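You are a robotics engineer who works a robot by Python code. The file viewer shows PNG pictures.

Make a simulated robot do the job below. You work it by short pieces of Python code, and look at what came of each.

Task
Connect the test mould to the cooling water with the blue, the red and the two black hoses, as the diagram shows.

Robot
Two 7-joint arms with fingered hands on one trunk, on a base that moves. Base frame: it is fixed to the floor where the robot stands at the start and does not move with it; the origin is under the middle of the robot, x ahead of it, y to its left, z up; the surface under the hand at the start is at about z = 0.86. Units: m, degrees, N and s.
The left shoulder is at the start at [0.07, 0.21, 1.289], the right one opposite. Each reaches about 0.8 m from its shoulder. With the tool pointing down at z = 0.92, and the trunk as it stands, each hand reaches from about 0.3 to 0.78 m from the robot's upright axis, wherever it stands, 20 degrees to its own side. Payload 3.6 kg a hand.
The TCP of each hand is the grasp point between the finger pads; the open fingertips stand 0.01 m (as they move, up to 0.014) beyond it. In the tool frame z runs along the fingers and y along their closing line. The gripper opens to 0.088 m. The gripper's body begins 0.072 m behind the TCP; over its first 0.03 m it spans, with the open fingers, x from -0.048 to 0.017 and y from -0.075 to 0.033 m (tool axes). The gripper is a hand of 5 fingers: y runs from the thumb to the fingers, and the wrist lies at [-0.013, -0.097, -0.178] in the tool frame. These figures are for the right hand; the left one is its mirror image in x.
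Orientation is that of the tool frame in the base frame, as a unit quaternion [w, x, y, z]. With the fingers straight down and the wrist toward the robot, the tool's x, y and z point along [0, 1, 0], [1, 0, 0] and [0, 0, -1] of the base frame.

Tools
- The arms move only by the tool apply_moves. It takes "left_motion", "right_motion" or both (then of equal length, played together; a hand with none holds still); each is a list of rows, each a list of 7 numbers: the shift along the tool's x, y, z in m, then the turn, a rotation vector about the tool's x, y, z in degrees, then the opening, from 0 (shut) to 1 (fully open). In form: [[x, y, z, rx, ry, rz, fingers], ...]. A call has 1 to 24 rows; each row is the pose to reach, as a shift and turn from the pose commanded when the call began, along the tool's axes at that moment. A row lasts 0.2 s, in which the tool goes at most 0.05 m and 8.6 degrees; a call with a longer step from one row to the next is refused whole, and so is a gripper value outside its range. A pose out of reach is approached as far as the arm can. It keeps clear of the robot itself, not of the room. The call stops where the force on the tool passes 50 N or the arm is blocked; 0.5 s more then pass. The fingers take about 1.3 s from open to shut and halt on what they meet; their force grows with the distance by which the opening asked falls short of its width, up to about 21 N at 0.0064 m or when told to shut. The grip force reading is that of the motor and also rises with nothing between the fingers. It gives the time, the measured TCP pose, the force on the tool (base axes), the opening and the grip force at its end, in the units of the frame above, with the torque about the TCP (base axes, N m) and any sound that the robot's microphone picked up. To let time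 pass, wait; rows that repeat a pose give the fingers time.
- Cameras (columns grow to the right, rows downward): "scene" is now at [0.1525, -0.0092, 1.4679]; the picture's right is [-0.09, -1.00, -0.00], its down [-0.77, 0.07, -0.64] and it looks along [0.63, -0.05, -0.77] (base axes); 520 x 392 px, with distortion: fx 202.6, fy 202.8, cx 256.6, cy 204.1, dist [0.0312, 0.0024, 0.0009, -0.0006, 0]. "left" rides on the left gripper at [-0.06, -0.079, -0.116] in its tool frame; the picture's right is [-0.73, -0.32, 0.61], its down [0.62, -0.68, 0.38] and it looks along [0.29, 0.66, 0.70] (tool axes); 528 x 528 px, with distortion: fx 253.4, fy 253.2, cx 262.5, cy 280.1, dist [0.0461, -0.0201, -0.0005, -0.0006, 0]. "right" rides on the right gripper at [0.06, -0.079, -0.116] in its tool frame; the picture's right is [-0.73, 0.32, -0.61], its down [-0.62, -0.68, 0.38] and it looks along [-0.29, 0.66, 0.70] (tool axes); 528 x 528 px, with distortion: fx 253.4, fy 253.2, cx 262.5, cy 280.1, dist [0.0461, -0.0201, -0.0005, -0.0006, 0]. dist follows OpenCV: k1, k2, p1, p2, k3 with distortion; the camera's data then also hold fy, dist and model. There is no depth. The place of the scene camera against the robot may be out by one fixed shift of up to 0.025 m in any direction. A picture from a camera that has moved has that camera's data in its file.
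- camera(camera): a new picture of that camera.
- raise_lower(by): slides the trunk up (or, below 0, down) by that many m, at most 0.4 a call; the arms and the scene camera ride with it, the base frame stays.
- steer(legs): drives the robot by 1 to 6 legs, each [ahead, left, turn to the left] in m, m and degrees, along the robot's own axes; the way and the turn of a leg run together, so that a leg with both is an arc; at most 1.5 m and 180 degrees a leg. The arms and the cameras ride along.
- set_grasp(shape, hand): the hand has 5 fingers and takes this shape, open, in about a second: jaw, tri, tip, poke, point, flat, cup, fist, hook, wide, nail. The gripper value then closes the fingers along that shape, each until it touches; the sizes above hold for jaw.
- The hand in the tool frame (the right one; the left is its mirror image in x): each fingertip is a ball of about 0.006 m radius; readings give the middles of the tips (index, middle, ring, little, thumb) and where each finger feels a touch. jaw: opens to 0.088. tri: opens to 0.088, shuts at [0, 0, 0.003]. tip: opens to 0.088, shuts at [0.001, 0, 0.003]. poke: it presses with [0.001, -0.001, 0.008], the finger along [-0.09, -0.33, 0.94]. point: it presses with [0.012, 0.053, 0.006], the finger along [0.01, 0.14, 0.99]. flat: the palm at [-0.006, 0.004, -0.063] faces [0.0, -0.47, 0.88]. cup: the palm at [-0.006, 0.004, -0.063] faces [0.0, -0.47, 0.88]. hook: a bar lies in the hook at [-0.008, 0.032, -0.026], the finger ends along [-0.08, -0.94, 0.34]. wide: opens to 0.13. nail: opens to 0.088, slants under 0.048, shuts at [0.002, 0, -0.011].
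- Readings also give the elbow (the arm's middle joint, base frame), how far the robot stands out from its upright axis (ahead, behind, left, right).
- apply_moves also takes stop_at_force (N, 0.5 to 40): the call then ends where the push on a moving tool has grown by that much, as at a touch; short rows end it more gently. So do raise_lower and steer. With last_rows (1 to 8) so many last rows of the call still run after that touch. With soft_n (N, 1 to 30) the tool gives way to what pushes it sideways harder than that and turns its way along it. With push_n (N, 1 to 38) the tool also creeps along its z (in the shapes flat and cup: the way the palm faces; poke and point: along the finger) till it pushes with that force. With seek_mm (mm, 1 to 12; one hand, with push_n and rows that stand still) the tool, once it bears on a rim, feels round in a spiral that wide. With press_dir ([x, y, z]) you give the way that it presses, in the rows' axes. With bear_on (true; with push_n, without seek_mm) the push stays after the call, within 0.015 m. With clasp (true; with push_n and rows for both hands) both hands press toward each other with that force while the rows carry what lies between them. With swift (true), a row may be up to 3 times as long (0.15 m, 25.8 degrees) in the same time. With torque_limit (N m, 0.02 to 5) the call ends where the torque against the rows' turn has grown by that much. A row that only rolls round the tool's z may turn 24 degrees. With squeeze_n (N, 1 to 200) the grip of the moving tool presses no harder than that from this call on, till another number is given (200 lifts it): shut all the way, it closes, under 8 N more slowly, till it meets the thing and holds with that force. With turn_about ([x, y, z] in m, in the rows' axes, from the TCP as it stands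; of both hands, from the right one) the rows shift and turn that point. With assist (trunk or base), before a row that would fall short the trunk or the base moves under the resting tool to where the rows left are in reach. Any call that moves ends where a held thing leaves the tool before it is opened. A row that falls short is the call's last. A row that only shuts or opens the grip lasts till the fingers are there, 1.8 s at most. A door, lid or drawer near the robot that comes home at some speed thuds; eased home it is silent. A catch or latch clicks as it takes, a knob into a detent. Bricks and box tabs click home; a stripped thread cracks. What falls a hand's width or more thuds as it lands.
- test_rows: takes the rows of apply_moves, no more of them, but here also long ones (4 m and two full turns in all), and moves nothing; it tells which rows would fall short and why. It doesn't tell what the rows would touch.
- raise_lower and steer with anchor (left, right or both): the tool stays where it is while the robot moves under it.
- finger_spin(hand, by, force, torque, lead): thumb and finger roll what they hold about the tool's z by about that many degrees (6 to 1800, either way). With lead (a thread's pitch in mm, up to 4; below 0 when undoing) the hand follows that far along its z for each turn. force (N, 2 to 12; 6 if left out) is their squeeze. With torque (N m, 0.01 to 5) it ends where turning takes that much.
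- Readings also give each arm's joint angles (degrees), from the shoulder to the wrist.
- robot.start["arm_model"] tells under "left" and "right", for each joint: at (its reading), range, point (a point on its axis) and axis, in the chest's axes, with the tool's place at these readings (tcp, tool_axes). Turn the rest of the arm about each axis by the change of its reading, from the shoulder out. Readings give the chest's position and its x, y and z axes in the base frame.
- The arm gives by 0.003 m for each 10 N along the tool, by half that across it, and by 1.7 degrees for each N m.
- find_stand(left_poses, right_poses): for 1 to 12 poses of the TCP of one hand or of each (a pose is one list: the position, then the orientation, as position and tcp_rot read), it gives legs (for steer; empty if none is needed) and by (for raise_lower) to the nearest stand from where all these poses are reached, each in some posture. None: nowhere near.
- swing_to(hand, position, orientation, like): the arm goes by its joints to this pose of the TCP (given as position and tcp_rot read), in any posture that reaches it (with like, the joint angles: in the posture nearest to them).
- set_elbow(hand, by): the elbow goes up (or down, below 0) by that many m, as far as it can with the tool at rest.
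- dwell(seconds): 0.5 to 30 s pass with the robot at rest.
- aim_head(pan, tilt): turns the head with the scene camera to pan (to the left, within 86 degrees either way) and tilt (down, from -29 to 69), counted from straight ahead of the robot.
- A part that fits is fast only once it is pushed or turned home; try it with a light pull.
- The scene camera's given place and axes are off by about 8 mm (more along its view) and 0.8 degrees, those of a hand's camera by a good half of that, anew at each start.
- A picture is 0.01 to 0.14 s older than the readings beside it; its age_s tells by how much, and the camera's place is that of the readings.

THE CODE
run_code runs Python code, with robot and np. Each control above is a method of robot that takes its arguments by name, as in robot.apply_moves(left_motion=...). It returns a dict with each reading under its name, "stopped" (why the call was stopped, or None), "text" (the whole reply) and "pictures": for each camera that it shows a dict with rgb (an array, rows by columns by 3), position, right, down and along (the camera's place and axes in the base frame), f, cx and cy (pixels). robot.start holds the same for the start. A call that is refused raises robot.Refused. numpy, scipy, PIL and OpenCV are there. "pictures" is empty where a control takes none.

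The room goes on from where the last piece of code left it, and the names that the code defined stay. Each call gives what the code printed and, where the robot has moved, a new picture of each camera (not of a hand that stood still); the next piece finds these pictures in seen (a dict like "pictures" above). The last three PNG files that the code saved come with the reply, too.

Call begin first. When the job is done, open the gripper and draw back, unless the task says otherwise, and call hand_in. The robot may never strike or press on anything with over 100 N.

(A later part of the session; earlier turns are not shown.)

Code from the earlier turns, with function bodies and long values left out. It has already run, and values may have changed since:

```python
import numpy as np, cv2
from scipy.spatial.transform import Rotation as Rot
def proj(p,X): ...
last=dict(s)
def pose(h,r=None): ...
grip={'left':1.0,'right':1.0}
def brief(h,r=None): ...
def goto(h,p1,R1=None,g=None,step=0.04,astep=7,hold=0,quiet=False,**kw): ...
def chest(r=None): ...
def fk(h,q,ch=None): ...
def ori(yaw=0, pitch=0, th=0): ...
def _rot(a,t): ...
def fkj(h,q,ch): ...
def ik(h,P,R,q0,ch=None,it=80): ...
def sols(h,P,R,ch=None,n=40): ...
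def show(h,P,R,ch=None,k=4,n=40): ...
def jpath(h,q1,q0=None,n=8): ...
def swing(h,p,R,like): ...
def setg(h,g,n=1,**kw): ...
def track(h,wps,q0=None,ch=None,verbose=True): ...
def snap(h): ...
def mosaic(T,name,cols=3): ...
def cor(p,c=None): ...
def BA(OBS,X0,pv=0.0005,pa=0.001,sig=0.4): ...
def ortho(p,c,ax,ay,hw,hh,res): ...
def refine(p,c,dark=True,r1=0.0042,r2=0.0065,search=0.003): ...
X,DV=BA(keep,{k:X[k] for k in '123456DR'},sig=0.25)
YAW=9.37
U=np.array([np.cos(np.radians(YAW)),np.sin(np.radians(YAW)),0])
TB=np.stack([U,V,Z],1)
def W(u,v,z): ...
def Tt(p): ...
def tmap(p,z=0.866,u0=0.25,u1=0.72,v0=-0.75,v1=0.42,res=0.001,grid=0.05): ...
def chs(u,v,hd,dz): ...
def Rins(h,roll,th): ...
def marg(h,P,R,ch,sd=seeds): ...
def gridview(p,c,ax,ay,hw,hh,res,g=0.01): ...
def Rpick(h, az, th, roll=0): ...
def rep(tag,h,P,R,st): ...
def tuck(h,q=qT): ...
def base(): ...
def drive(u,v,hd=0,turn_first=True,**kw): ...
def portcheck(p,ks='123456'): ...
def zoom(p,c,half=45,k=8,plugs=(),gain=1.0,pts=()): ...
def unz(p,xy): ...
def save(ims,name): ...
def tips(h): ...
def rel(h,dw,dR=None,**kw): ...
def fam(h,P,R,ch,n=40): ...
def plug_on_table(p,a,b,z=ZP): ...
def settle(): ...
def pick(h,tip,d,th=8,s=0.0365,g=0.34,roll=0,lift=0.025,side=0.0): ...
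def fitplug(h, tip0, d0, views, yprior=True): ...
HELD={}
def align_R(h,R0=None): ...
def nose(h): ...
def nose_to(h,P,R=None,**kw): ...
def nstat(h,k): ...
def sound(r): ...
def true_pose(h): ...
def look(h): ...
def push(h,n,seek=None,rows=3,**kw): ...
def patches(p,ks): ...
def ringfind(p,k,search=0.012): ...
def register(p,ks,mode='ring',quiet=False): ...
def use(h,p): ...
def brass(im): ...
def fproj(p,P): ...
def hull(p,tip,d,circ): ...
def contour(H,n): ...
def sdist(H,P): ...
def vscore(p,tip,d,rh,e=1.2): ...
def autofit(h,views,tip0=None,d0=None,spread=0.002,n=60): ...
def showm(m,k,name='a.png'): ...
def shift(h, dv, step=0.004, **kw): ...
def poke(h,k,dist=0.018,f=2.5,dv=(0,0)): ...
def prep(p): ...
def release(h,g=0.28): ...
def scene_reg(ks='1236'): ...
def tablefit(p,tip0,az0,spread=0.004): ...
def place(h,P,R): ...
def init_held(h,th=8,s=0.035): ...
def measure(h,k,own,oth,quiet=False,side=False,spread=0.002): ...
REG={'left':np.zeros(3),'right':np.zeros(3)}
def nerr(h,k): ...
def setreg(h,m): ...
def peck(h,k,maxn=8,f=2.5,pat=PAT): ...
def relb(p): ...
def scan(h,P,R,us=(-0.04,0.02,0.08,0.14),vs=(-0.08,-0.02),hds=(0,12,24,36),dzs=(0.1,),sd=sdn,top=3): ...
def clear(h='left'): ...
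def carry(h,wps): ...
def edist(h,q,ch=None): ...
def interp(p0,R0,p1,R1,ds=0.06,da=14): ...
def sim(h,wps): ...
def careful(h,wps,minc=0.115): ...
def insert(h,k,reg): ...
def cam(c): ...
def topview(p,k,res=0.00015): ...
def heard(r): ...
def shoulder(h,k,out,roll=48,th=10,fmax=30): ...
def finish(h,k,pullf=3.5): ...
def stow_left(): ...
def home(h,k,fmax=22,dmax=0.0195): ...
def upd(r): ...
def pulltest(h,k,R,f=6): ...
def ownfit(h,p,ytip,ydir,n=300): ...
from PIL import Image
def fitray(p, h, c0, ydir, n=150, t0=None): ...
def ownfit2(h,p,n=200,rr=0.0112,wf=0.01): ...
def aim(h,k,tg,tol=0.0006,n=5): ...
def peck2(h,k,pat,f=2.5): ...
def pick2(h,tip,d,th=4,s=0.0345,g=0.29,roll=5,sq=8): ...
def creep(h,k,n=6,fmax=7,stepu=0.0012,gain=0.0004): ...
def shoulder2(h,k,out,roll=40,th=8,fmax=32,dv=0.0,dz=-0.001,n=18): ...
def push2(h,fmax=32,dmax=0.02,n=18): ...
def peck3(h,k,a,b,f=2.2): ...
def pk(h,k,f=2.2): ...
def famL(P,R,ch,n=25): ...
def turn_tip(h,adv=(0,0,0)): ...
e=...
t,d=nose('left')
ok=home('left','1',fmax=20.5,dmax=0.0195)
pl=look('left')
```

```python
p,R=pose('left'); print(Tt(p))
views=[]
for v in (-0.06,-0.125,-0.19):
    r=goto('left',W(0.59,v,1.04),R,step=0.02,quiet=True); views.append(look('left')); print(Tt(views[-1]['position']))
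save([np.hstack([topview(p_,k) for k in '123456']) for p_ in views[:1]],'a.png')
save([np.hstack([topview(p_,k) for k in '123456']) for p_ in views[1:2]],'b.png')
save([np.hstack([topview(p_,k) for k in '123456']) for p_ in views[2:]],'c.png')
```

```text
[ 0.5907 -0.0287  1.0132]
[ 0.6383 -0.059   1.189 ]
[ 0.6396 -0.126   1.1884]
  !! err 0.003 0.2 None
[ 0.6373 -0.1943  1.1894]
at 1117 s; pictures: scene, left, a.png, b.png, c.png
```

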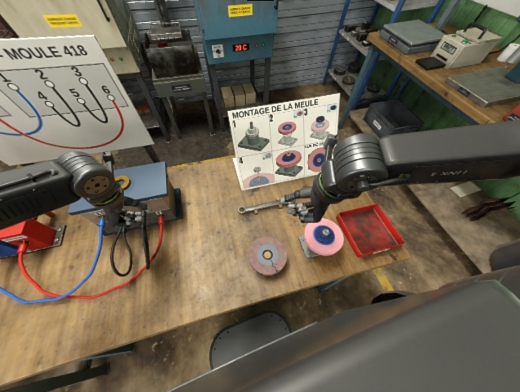

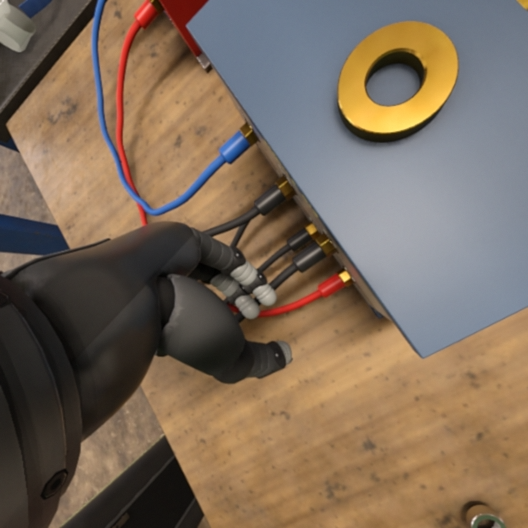

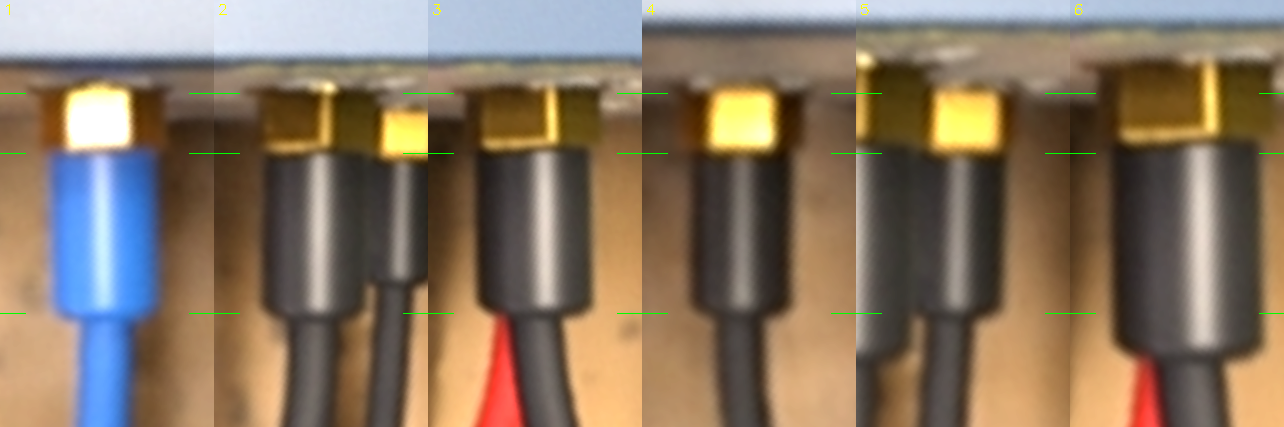

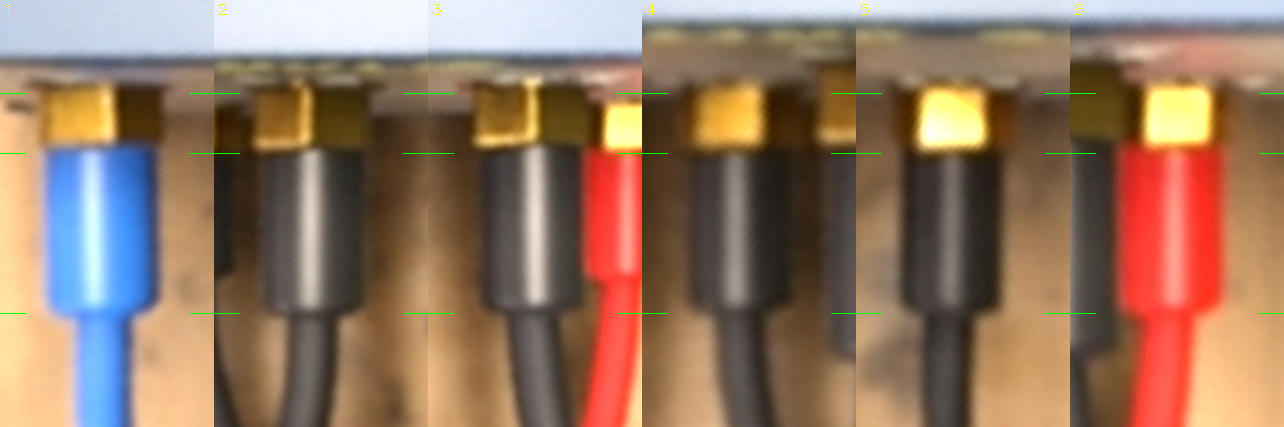

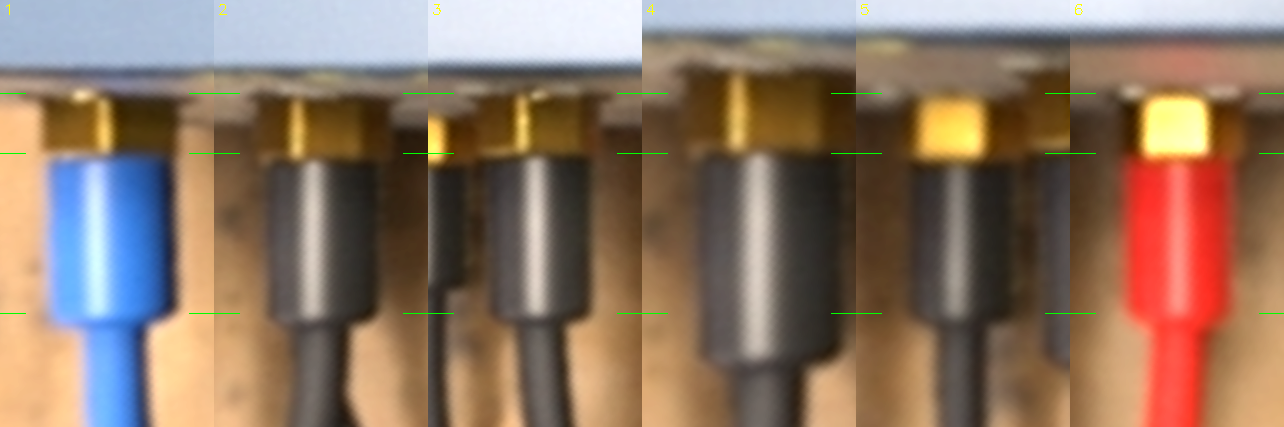

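```python
r=goto('left',W(0.50,-0.10,1.12),Rpick('left',-40,4,22),step=0.03)
r=goto('left',W(0.42,-0.02,1.14),ori(YAW,40,0),step=0.03)
R3=Rins('right',38,9); P3=X['3']-U*0.022
for st in [(0.08,-0.40,5),(0.08,-0.40,18),(0.08,-0.36,18),(0.08,-0.40,28)]:
    print(st); track('right',[(W(0.53,-0.33,1.12),Rins('right',48,9)),(W(0.60,-0.22,1.05),R3),(P3,R3)],None,chs(*st,0.1))
```

```text
left p [ 0.5129 -0.0174  1.1199] F [0.4, -0.1, 0.0] T [0.0, 0.03, 0.0] w 0.0258 gf 0.0 q [102.2, 64.6, -118.0, 119.7, 70.1, -72.5, 106.2] stop None
  !! err 0.0033 0.4 None
left p [0.4153 0.0509 1.1411] F [-0.7, 0.3, -0.2] T [0.01, 0.01, -0.01] w 0.0258 gf 0.0 q [78.1, 110.9, -127.3, 138.1, -63.8, -36.1, 130.0] stop None
  !! err 0.0034 0.6 None
(0.08, -0.4, 5)
   [  90.   24. -105.  109. -103.   66.    9.] m15 elb [ 0.57 -0.59  1.38] wr [ 0.55 -0.31  1.31]
   [  81.   -8. -107.   60.  -97.   70.   -9.] m11 elb [ 0.53 -0.43  1.33] wr [ 0.59 -0.16  1.25]
  no ik [ 0.647 -0.06   0.977]
(0.08, -0.4, 18)
   [  90.   42. -107.  121. -108.   67.   17.] m14 elb [ 0.6  -0.59  1.38] wr [ 0.55 -0.31  1.31]
   [  83.   12. -107.   78. -100.   69.    3.] m12 elb [ 0.59 -0.43  1.35] wr [ 0.59 -0.16  1.25]
   [  72.   -6. -107.   40.  -98.   64.  -14.] m17 elb [ 0.52 -0.35  1.29] wr [ 0.61 -0.1   1.17]
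(0.08, -0.36, 18)
   [  91.   50. -108.  125. -108.   66.   14.] m15 elb [ 0.59 -0.59  1.38] wr [ 0.55 -0.31  1.31]
   [  84.   20. -108.   86. -102.   69.    5.] m12 elb [ 0.59 -0.43  1.35] wr [ 0.59 -0.16  1.25]
   [  74.    4. -108.   56. -101.   63.   -8.] m18 elb [ 0.55 -0.36  1.3 ] wr [ 0.61 -0.1   1.17]
(0.08, -0.4, 28)
   [  90.   56. -108.  129. -111.   68.   21.] m13 elb [ 0.62 -0.58  1.38] wr [ 0.55 -0.31  1.31]
   [  84.   27. -109.   90. -103.   69.   11.] m12 elb [ 0.62 -0.43  1.35] wr [ 0.59 -0.16  1.25]
   [  75.   12. -108.   61. -101.   63.   -1.] m18 elb [ 0.58 -0.36  1.3 ] wr [ 0.61 -0.1   1.17]
at 1122 s; pictures: scene, left
```

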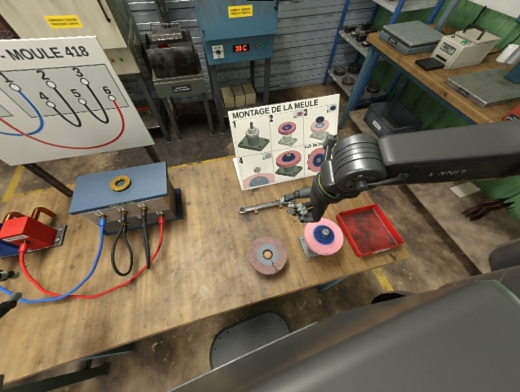

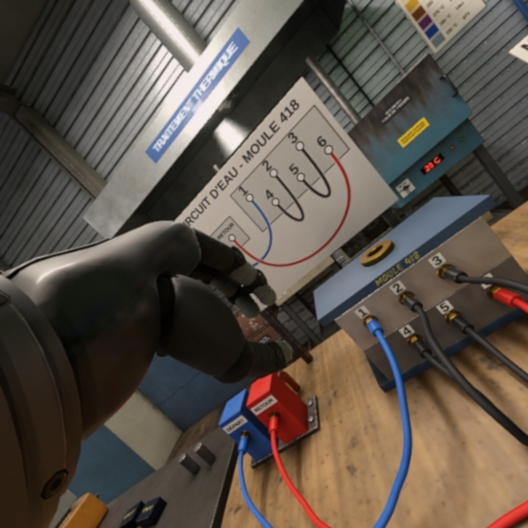

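```python
print(Tt(last['left_elbow']))
upd(robot.set_elbow(hand='left',by=-0.25)); brief('left'); print(Tt(last['left_elbow']))
drive(0.08,-0.36,18); clear('left'); print(Tt(pose('right')[0]))
for P,R in [(W(0.53,-0.28,1.12),Rins('right',46,9)),(W(0.595,-0.20,1.04),R3)]:
    r=goto('right',P,R,g=0.3,step=0.03)
ph=look('right')
save([zoom(ph,X['3']-U*0.015,45,8,[(X['3']+U*0.014,U)],1.5),topview(ph,'3')],'a.png')
```

```text
[0.0212 0.0983 1.3915]
left p [0.4152 0.0506 1.1409] F [-0.1, -0.8, 0.3] T [-0.02, -0.04, 0.02] w 0.0258 gf 0.0 q [112.9, 130.3, -146.5, 137.9, -34.8, -14.6, 89.1] stop None
[-0.0481  0.0431  1.2966]
base [ 0.0795 -0.358  18.33  ] None elbows [-0.1548  0.0374  1.2932] [ 0.3857 -0.7933  1.3814]
axis to partition 0.336 elbow [-0.1534  0.043   1.2923]
[ 0.4821 -0.4314  1.1332]
right p [ 0.5712 -0.1924  1.1181] F [0.4, -1.0, -0.2] T [0.0, 0.02, 0.01] w 0.0239 gf 0.0 q [88.9, 39.9, -105.5, 119.7, -108.2, 68.9, 18.3] stop None
  !! err 0.0041 0.5 None
right p [ 0.6175 -0.1002  1.041 ] F [0.2, 0.0, 0.0] T [-0.01, -0.01, 0.02] w 0.0239 gf 0.0 q [82.1, 16.7, -107.7, 84.4, -103.7, 68.7, 6.4] stop None
at 1131 s; pictures: scene, right, left, a.png
```

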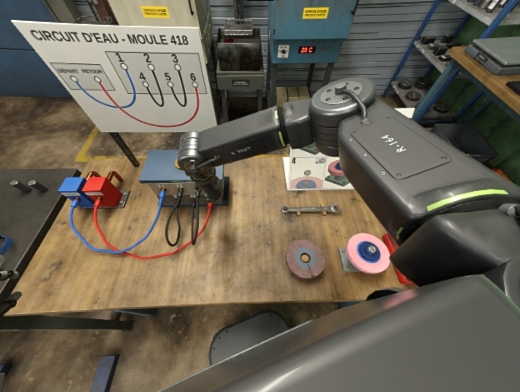

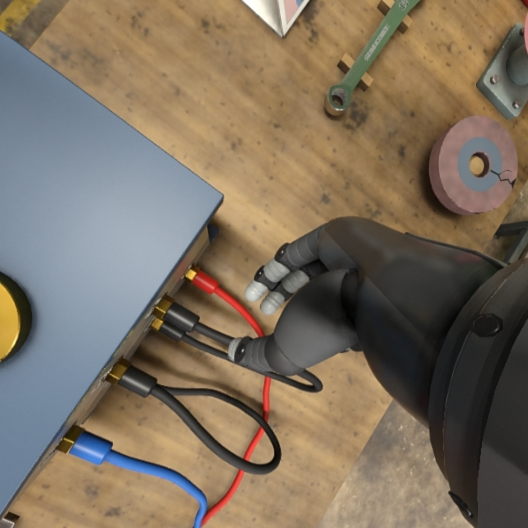

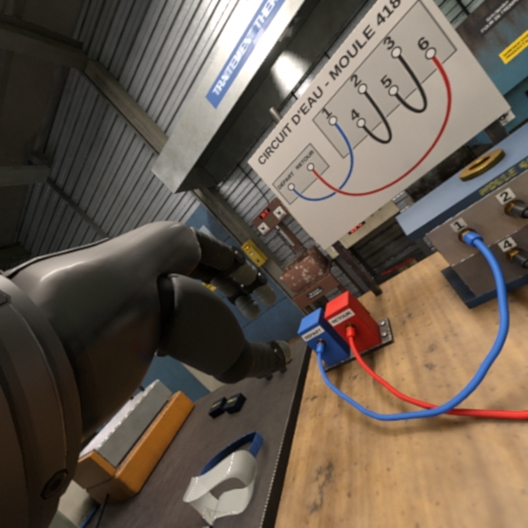

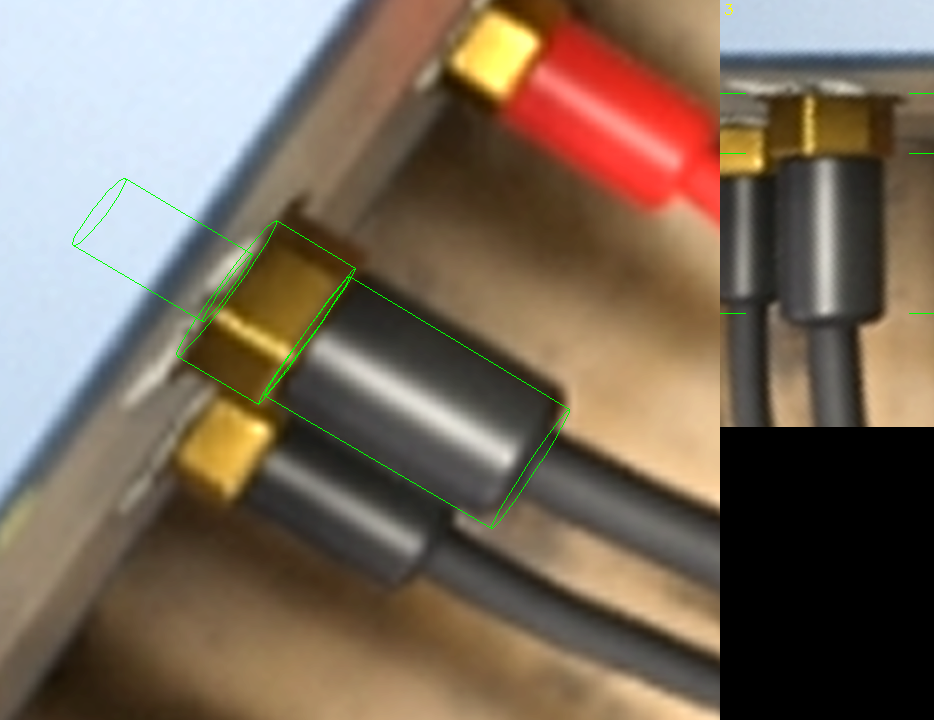

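```python
pulltest('right','3',R3,f=8.5)
r=shift('right',[-0.015,-0.01,0.02],step=0.01)
ph=look('right')
save([zoom(ph,X['3']-U*0.015,45,8,[(X['3']+U*0.014,U)],1.5),topview(ph,'3'),topview(ph,'2'),topview(ph,'1')],'a.png')
```

```text
grip 0.0107 [ 2.7  0.3 -0.2]
  pull [4.7 0.4 0. ] [-1.8 -1.1 -0.3]
  pull [ 5.6 -0.   0.2] [-1.9 -0.9 -0.3]
  pull [ 8.5  1.3 -0.5] [-2.  -1.9 -0.3]
released None []
at 1147 s; pictures: scene, right, a.png
```

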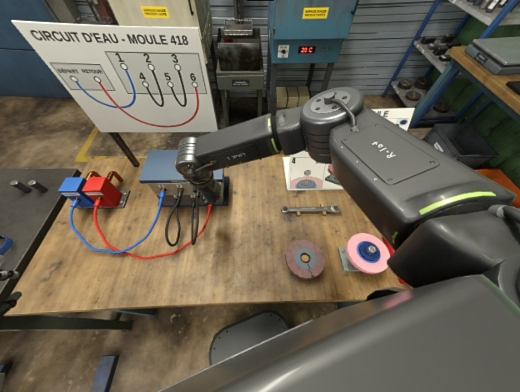

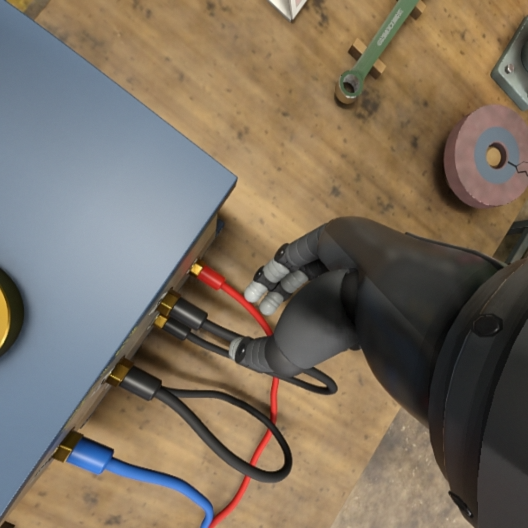

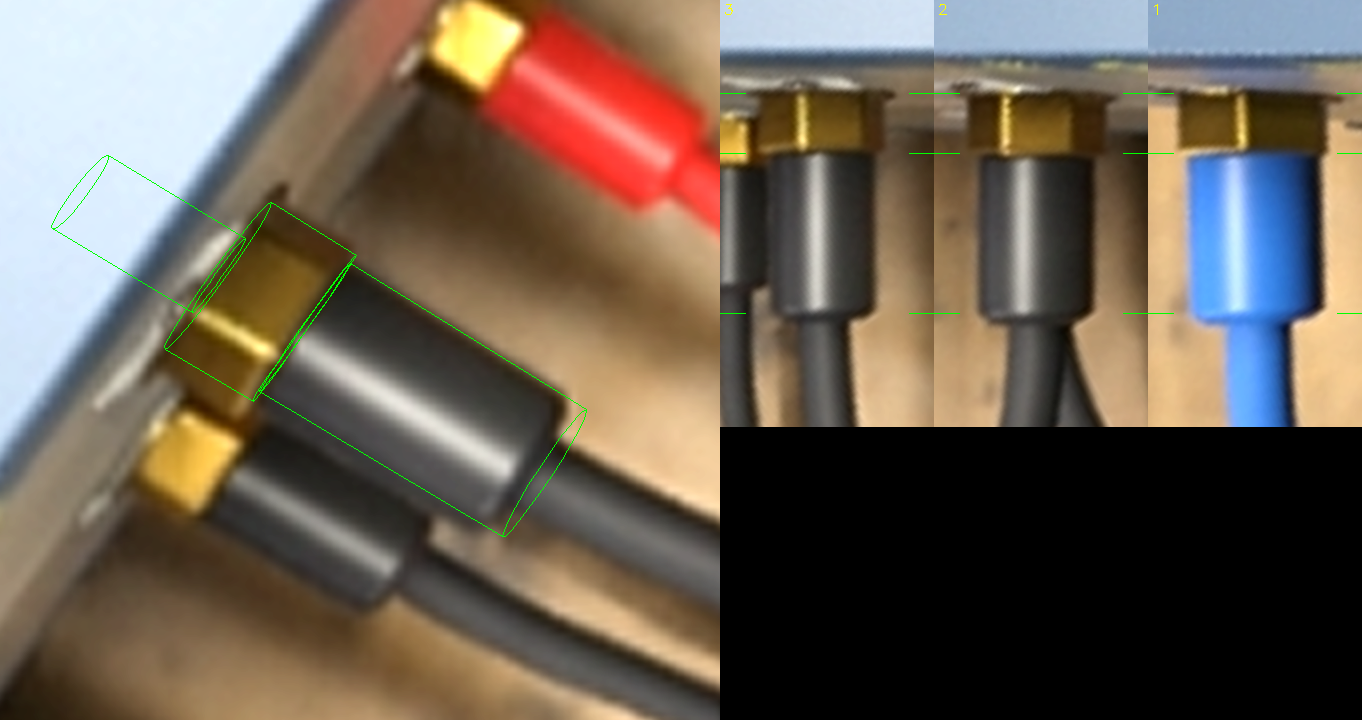

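```python
Rv=Rins('right',58,9); wps=[(W(0.585,-0.15,1.10),Rins('right',50,9)),(W(0.585,0.0,1.10),Rv)]
q=track('right',wps)
if q is not None:
    for P,R in wps: r=goto('right',P,R,step=0.03)
ph=look('right'); print(Tt(ph['position']))
save([zoom(ph,(X['R']+X['D'])/2-U*0.015,50,8,[],1.4),topview(ph,'D'),topview(ph,'R')],'a.png')
```

```text
[  84.   17. -102.   87. -103.   64.    9.] m17 elb [ 0.59 -0.41  1.36] wr [ 0.57 -0.13  1.29]
   [  79.  -10.  -96.   50. -100.   58.   -3.] m13 elb [ 0.52 -0.29  1.33] wr [ 0.55 -0.01  1.27]
right p [ 0.6037 -0.0538  1.099 ] F [-0.9, 0.8, -0.4] T [-0.03, 0.02, 0.01] w 0.0232 gf 0.0 q [83.8, 17.6, -101.3, 88.5, -104.2, 64.2, 9.6] stop None
right p [0.5761 0.0953 1.1017] F [-0.2, -0.5, -0.1] T [-0.01, 0.01, -0.03] w 0.0232 gf 0.1 q [78.0, -8.8, -94.4, 51.8, -101.8, 59.5, -2.1] stop None
[ 0.6229 -0.0618  1.2392]
at 1151 s; pictures: scene, right, a.png
```

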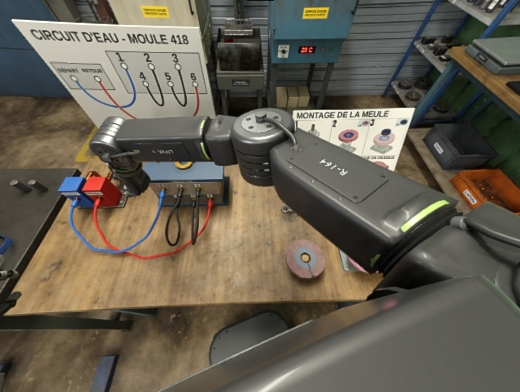

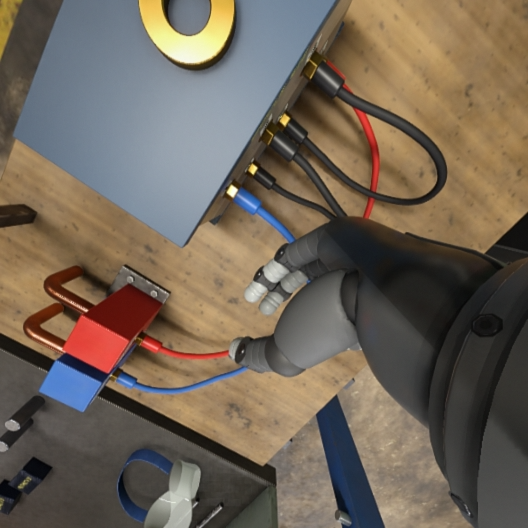

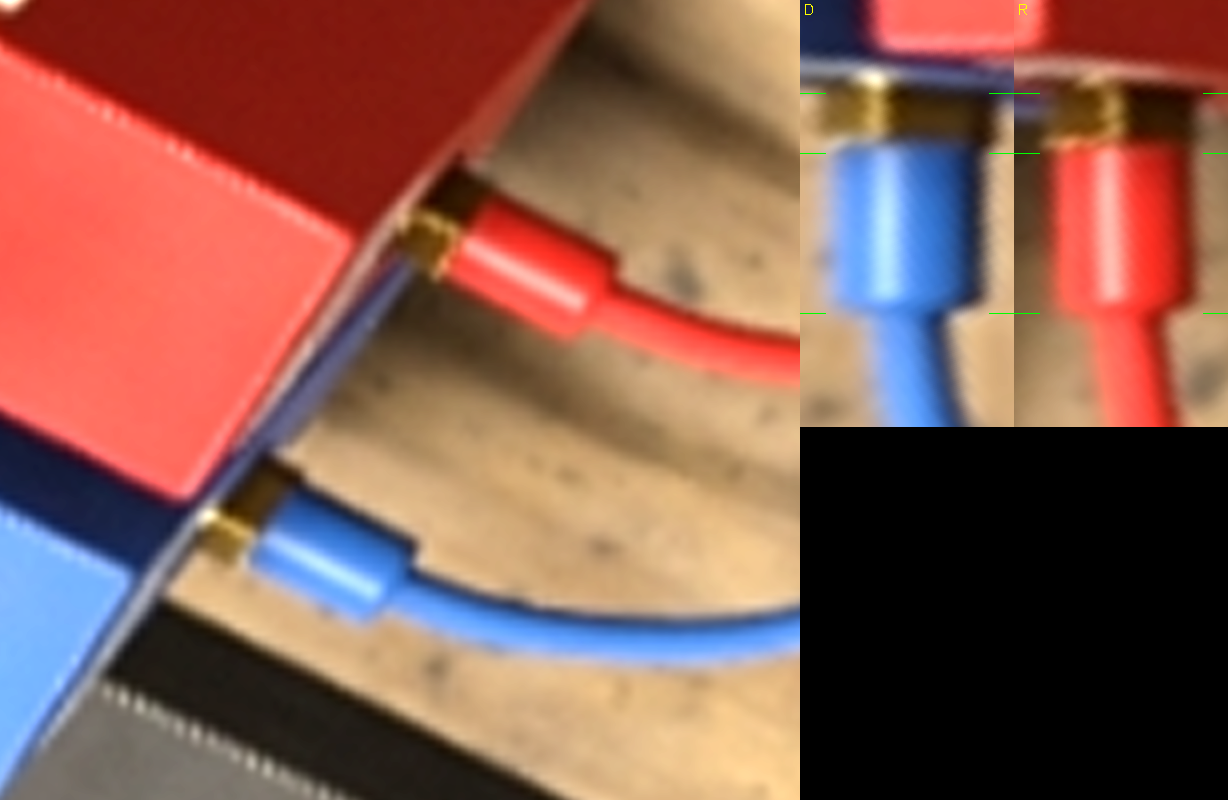

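```python
for P,R in [(W(0.56,-0.18,1.13),Rins('right',52,9)),(W(0.50,-0.38,1.14),Rins('right',55,9))]:
    r=goto('right',P,R,step=0.035)
grip['left']=grip['right']=1.0
r=upd(robot.apply_moves(left_motion=[[0,0,0,0,0,0,1.0]]*2,right_motion=[[0,0,0,0,0,0,1.0]]*2,squeeze_n=200))
drive(-0.03,-0.36,18); clear('left')
r=upd(robot.dwell(seconds=2)); print(Tt(pose('left')[0]),Tt(pose('right')[0]),r['left_grip_width'],r['right_grip_width'],r['left_mean force'],r['right_mean force'])
ps=cam('scene'); Image.fromarray(ps['rgb'][10:300,10:420]).resize((1230,870),Image.BICUBIC).save('a.png')
```

```text
right p [ 0.5821 -0.0876  1.1329] F [-0.4, -0.1, 0.4] T [-0.01, 0.01, -0.02] w 0.0232 gf 0.1 q [81.7, 25.9, -94.3, 102.3, -108.1, 69.7, 13.9] stop None
  !! err 0.0031 0.4 None
right p [ 0.5561 -0.2936  1.1368] F [0.7, -1.1, -0.6] T [0.01, 0.0, 0.03] w 0.0232 gf 0.0 q [81.3, 68.0, -98.0, 138.5, -112.7, 64.7, 9.4] stop None
  !! err 0.0033 0.6 None
base [-0.0282 -0.3643 18.53  ] None elbows [-0.2605  0.0368  1.292 ] [ 0.3204 -0.7538  1.3639]
axis to partition 0.341 elbow [-0.2629  0.0379  1.2945]
[0.2052 0.0882 1.1413] [ 0.3915 -0.3817  1.1365] 0.086 0.0822 [0.2, -0.03, 0.05] [-0.01, 0.13, -0.07]
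at 1165 s; pictures: scene, right, left, a.png
```

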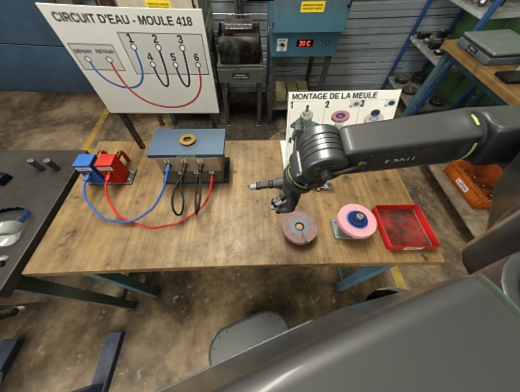

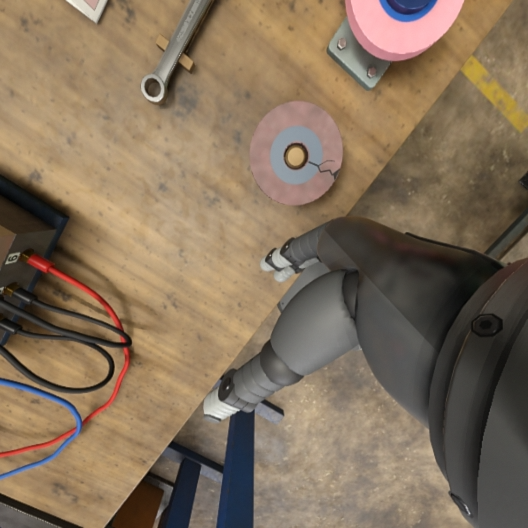

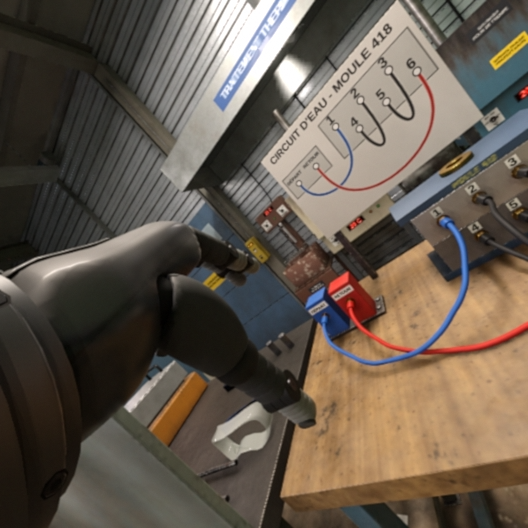

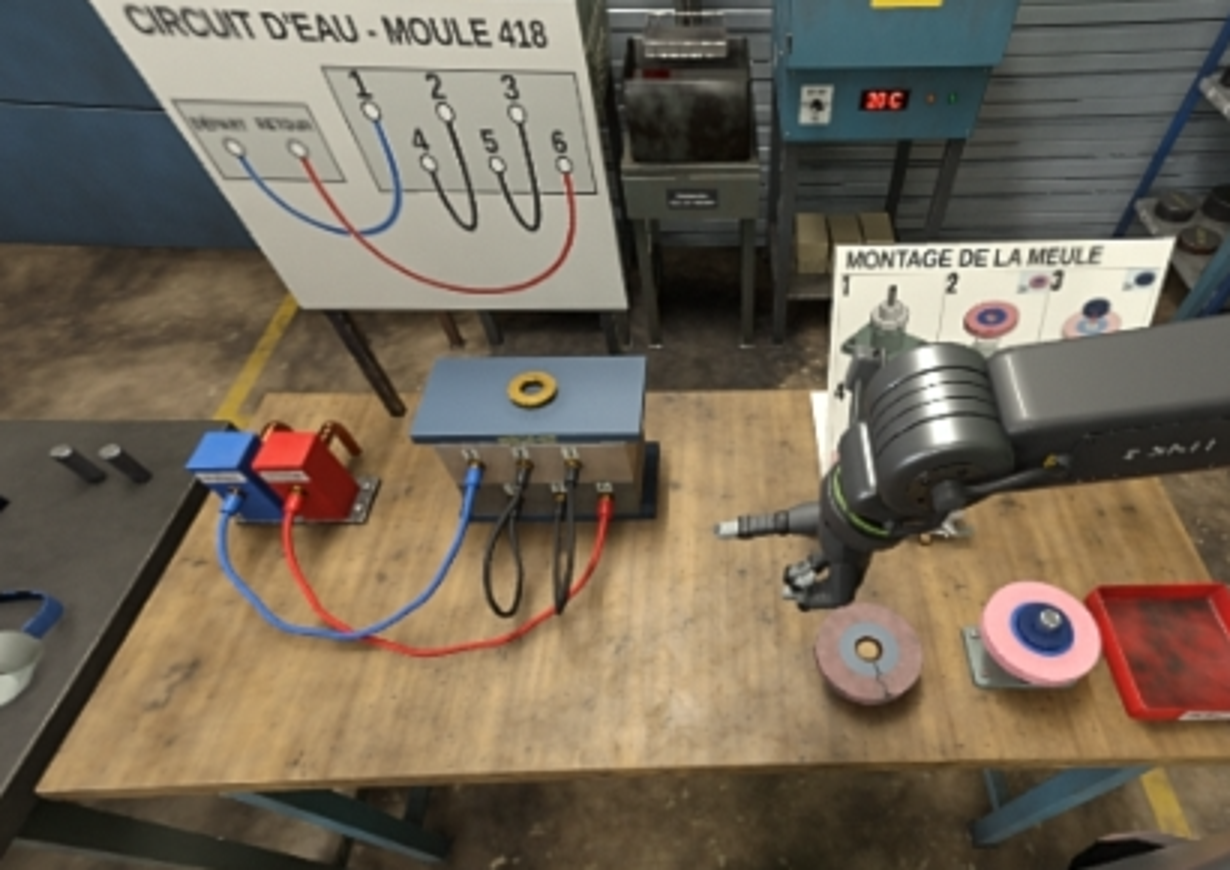

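```python
s0=robot.start['pictures']; print(list(s0))
save([cv2.resize(s0['scene']['rgb'],None,fx=2,fy=2,interpolation=cv2.INTER_CUBIC),s0['right']['rgb']],'a.png')
p0=s0['scene']; uv=proj(dict(p0,cam='scene'),W(0.43,-0.54,0.875)); print(uv)
x,y=int(uv[0]),int(uv[1]); Image.fromarray(cv2.resize(p0['rgb'][max(0,y-50):y+50,max(0,x-70):x+70],None,fx=8,fy=8,interpolation=cv2.INTER_CUBIC)).save('b.png')
```

```text
['scene', 'right', 'left']
[377.9669 224.5799]
at 1165 s; pictures: a.png, b.png
```

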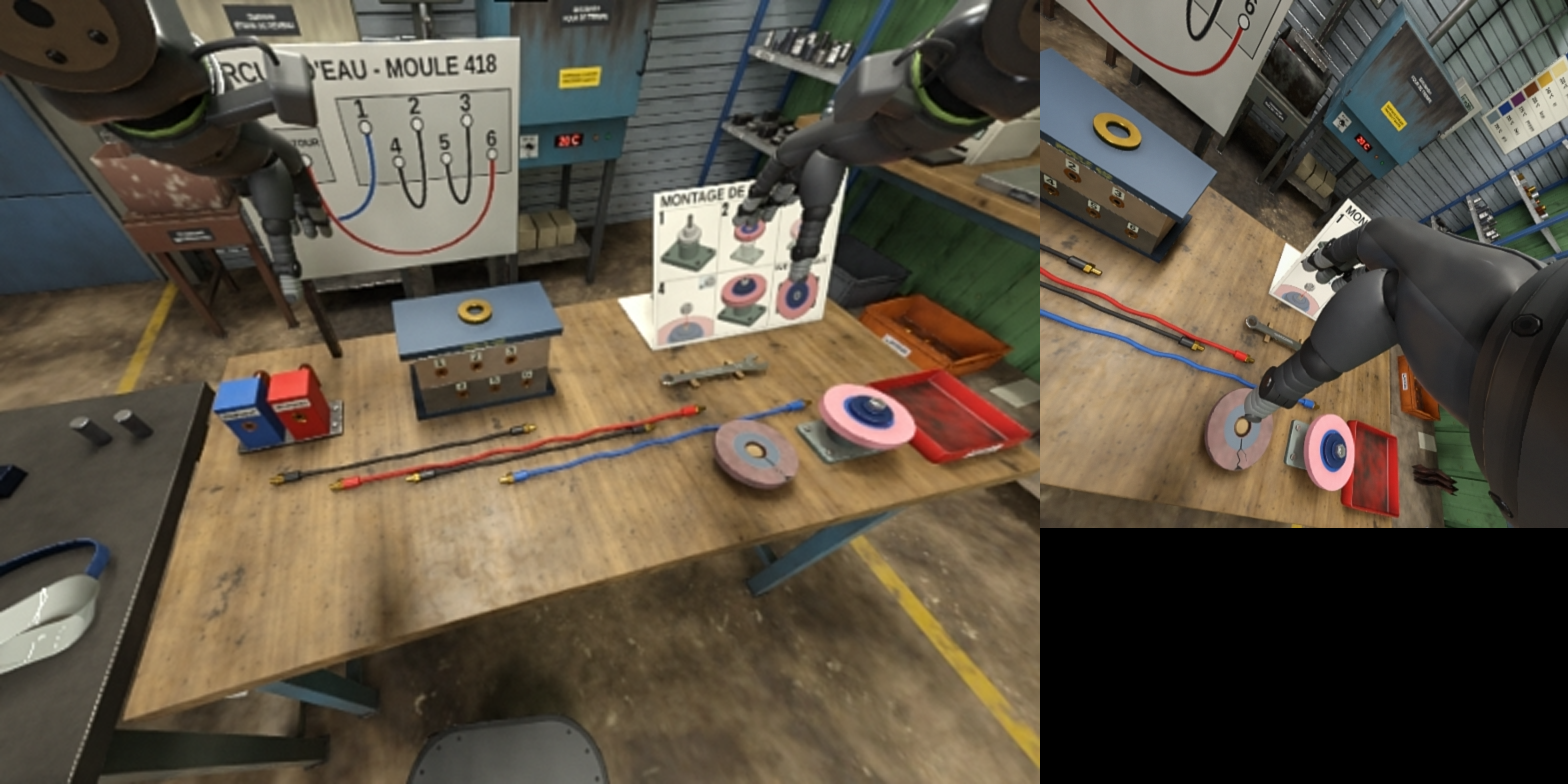

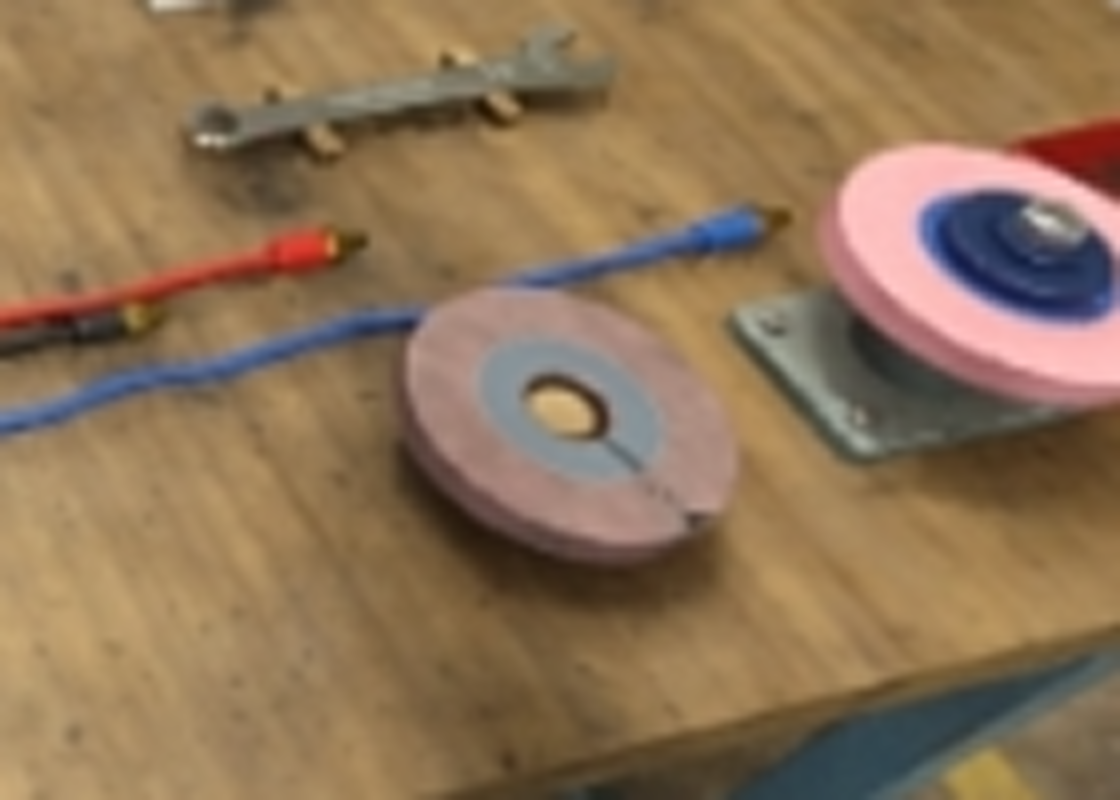

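Request:
hand_in()

```text
Handed in.
```

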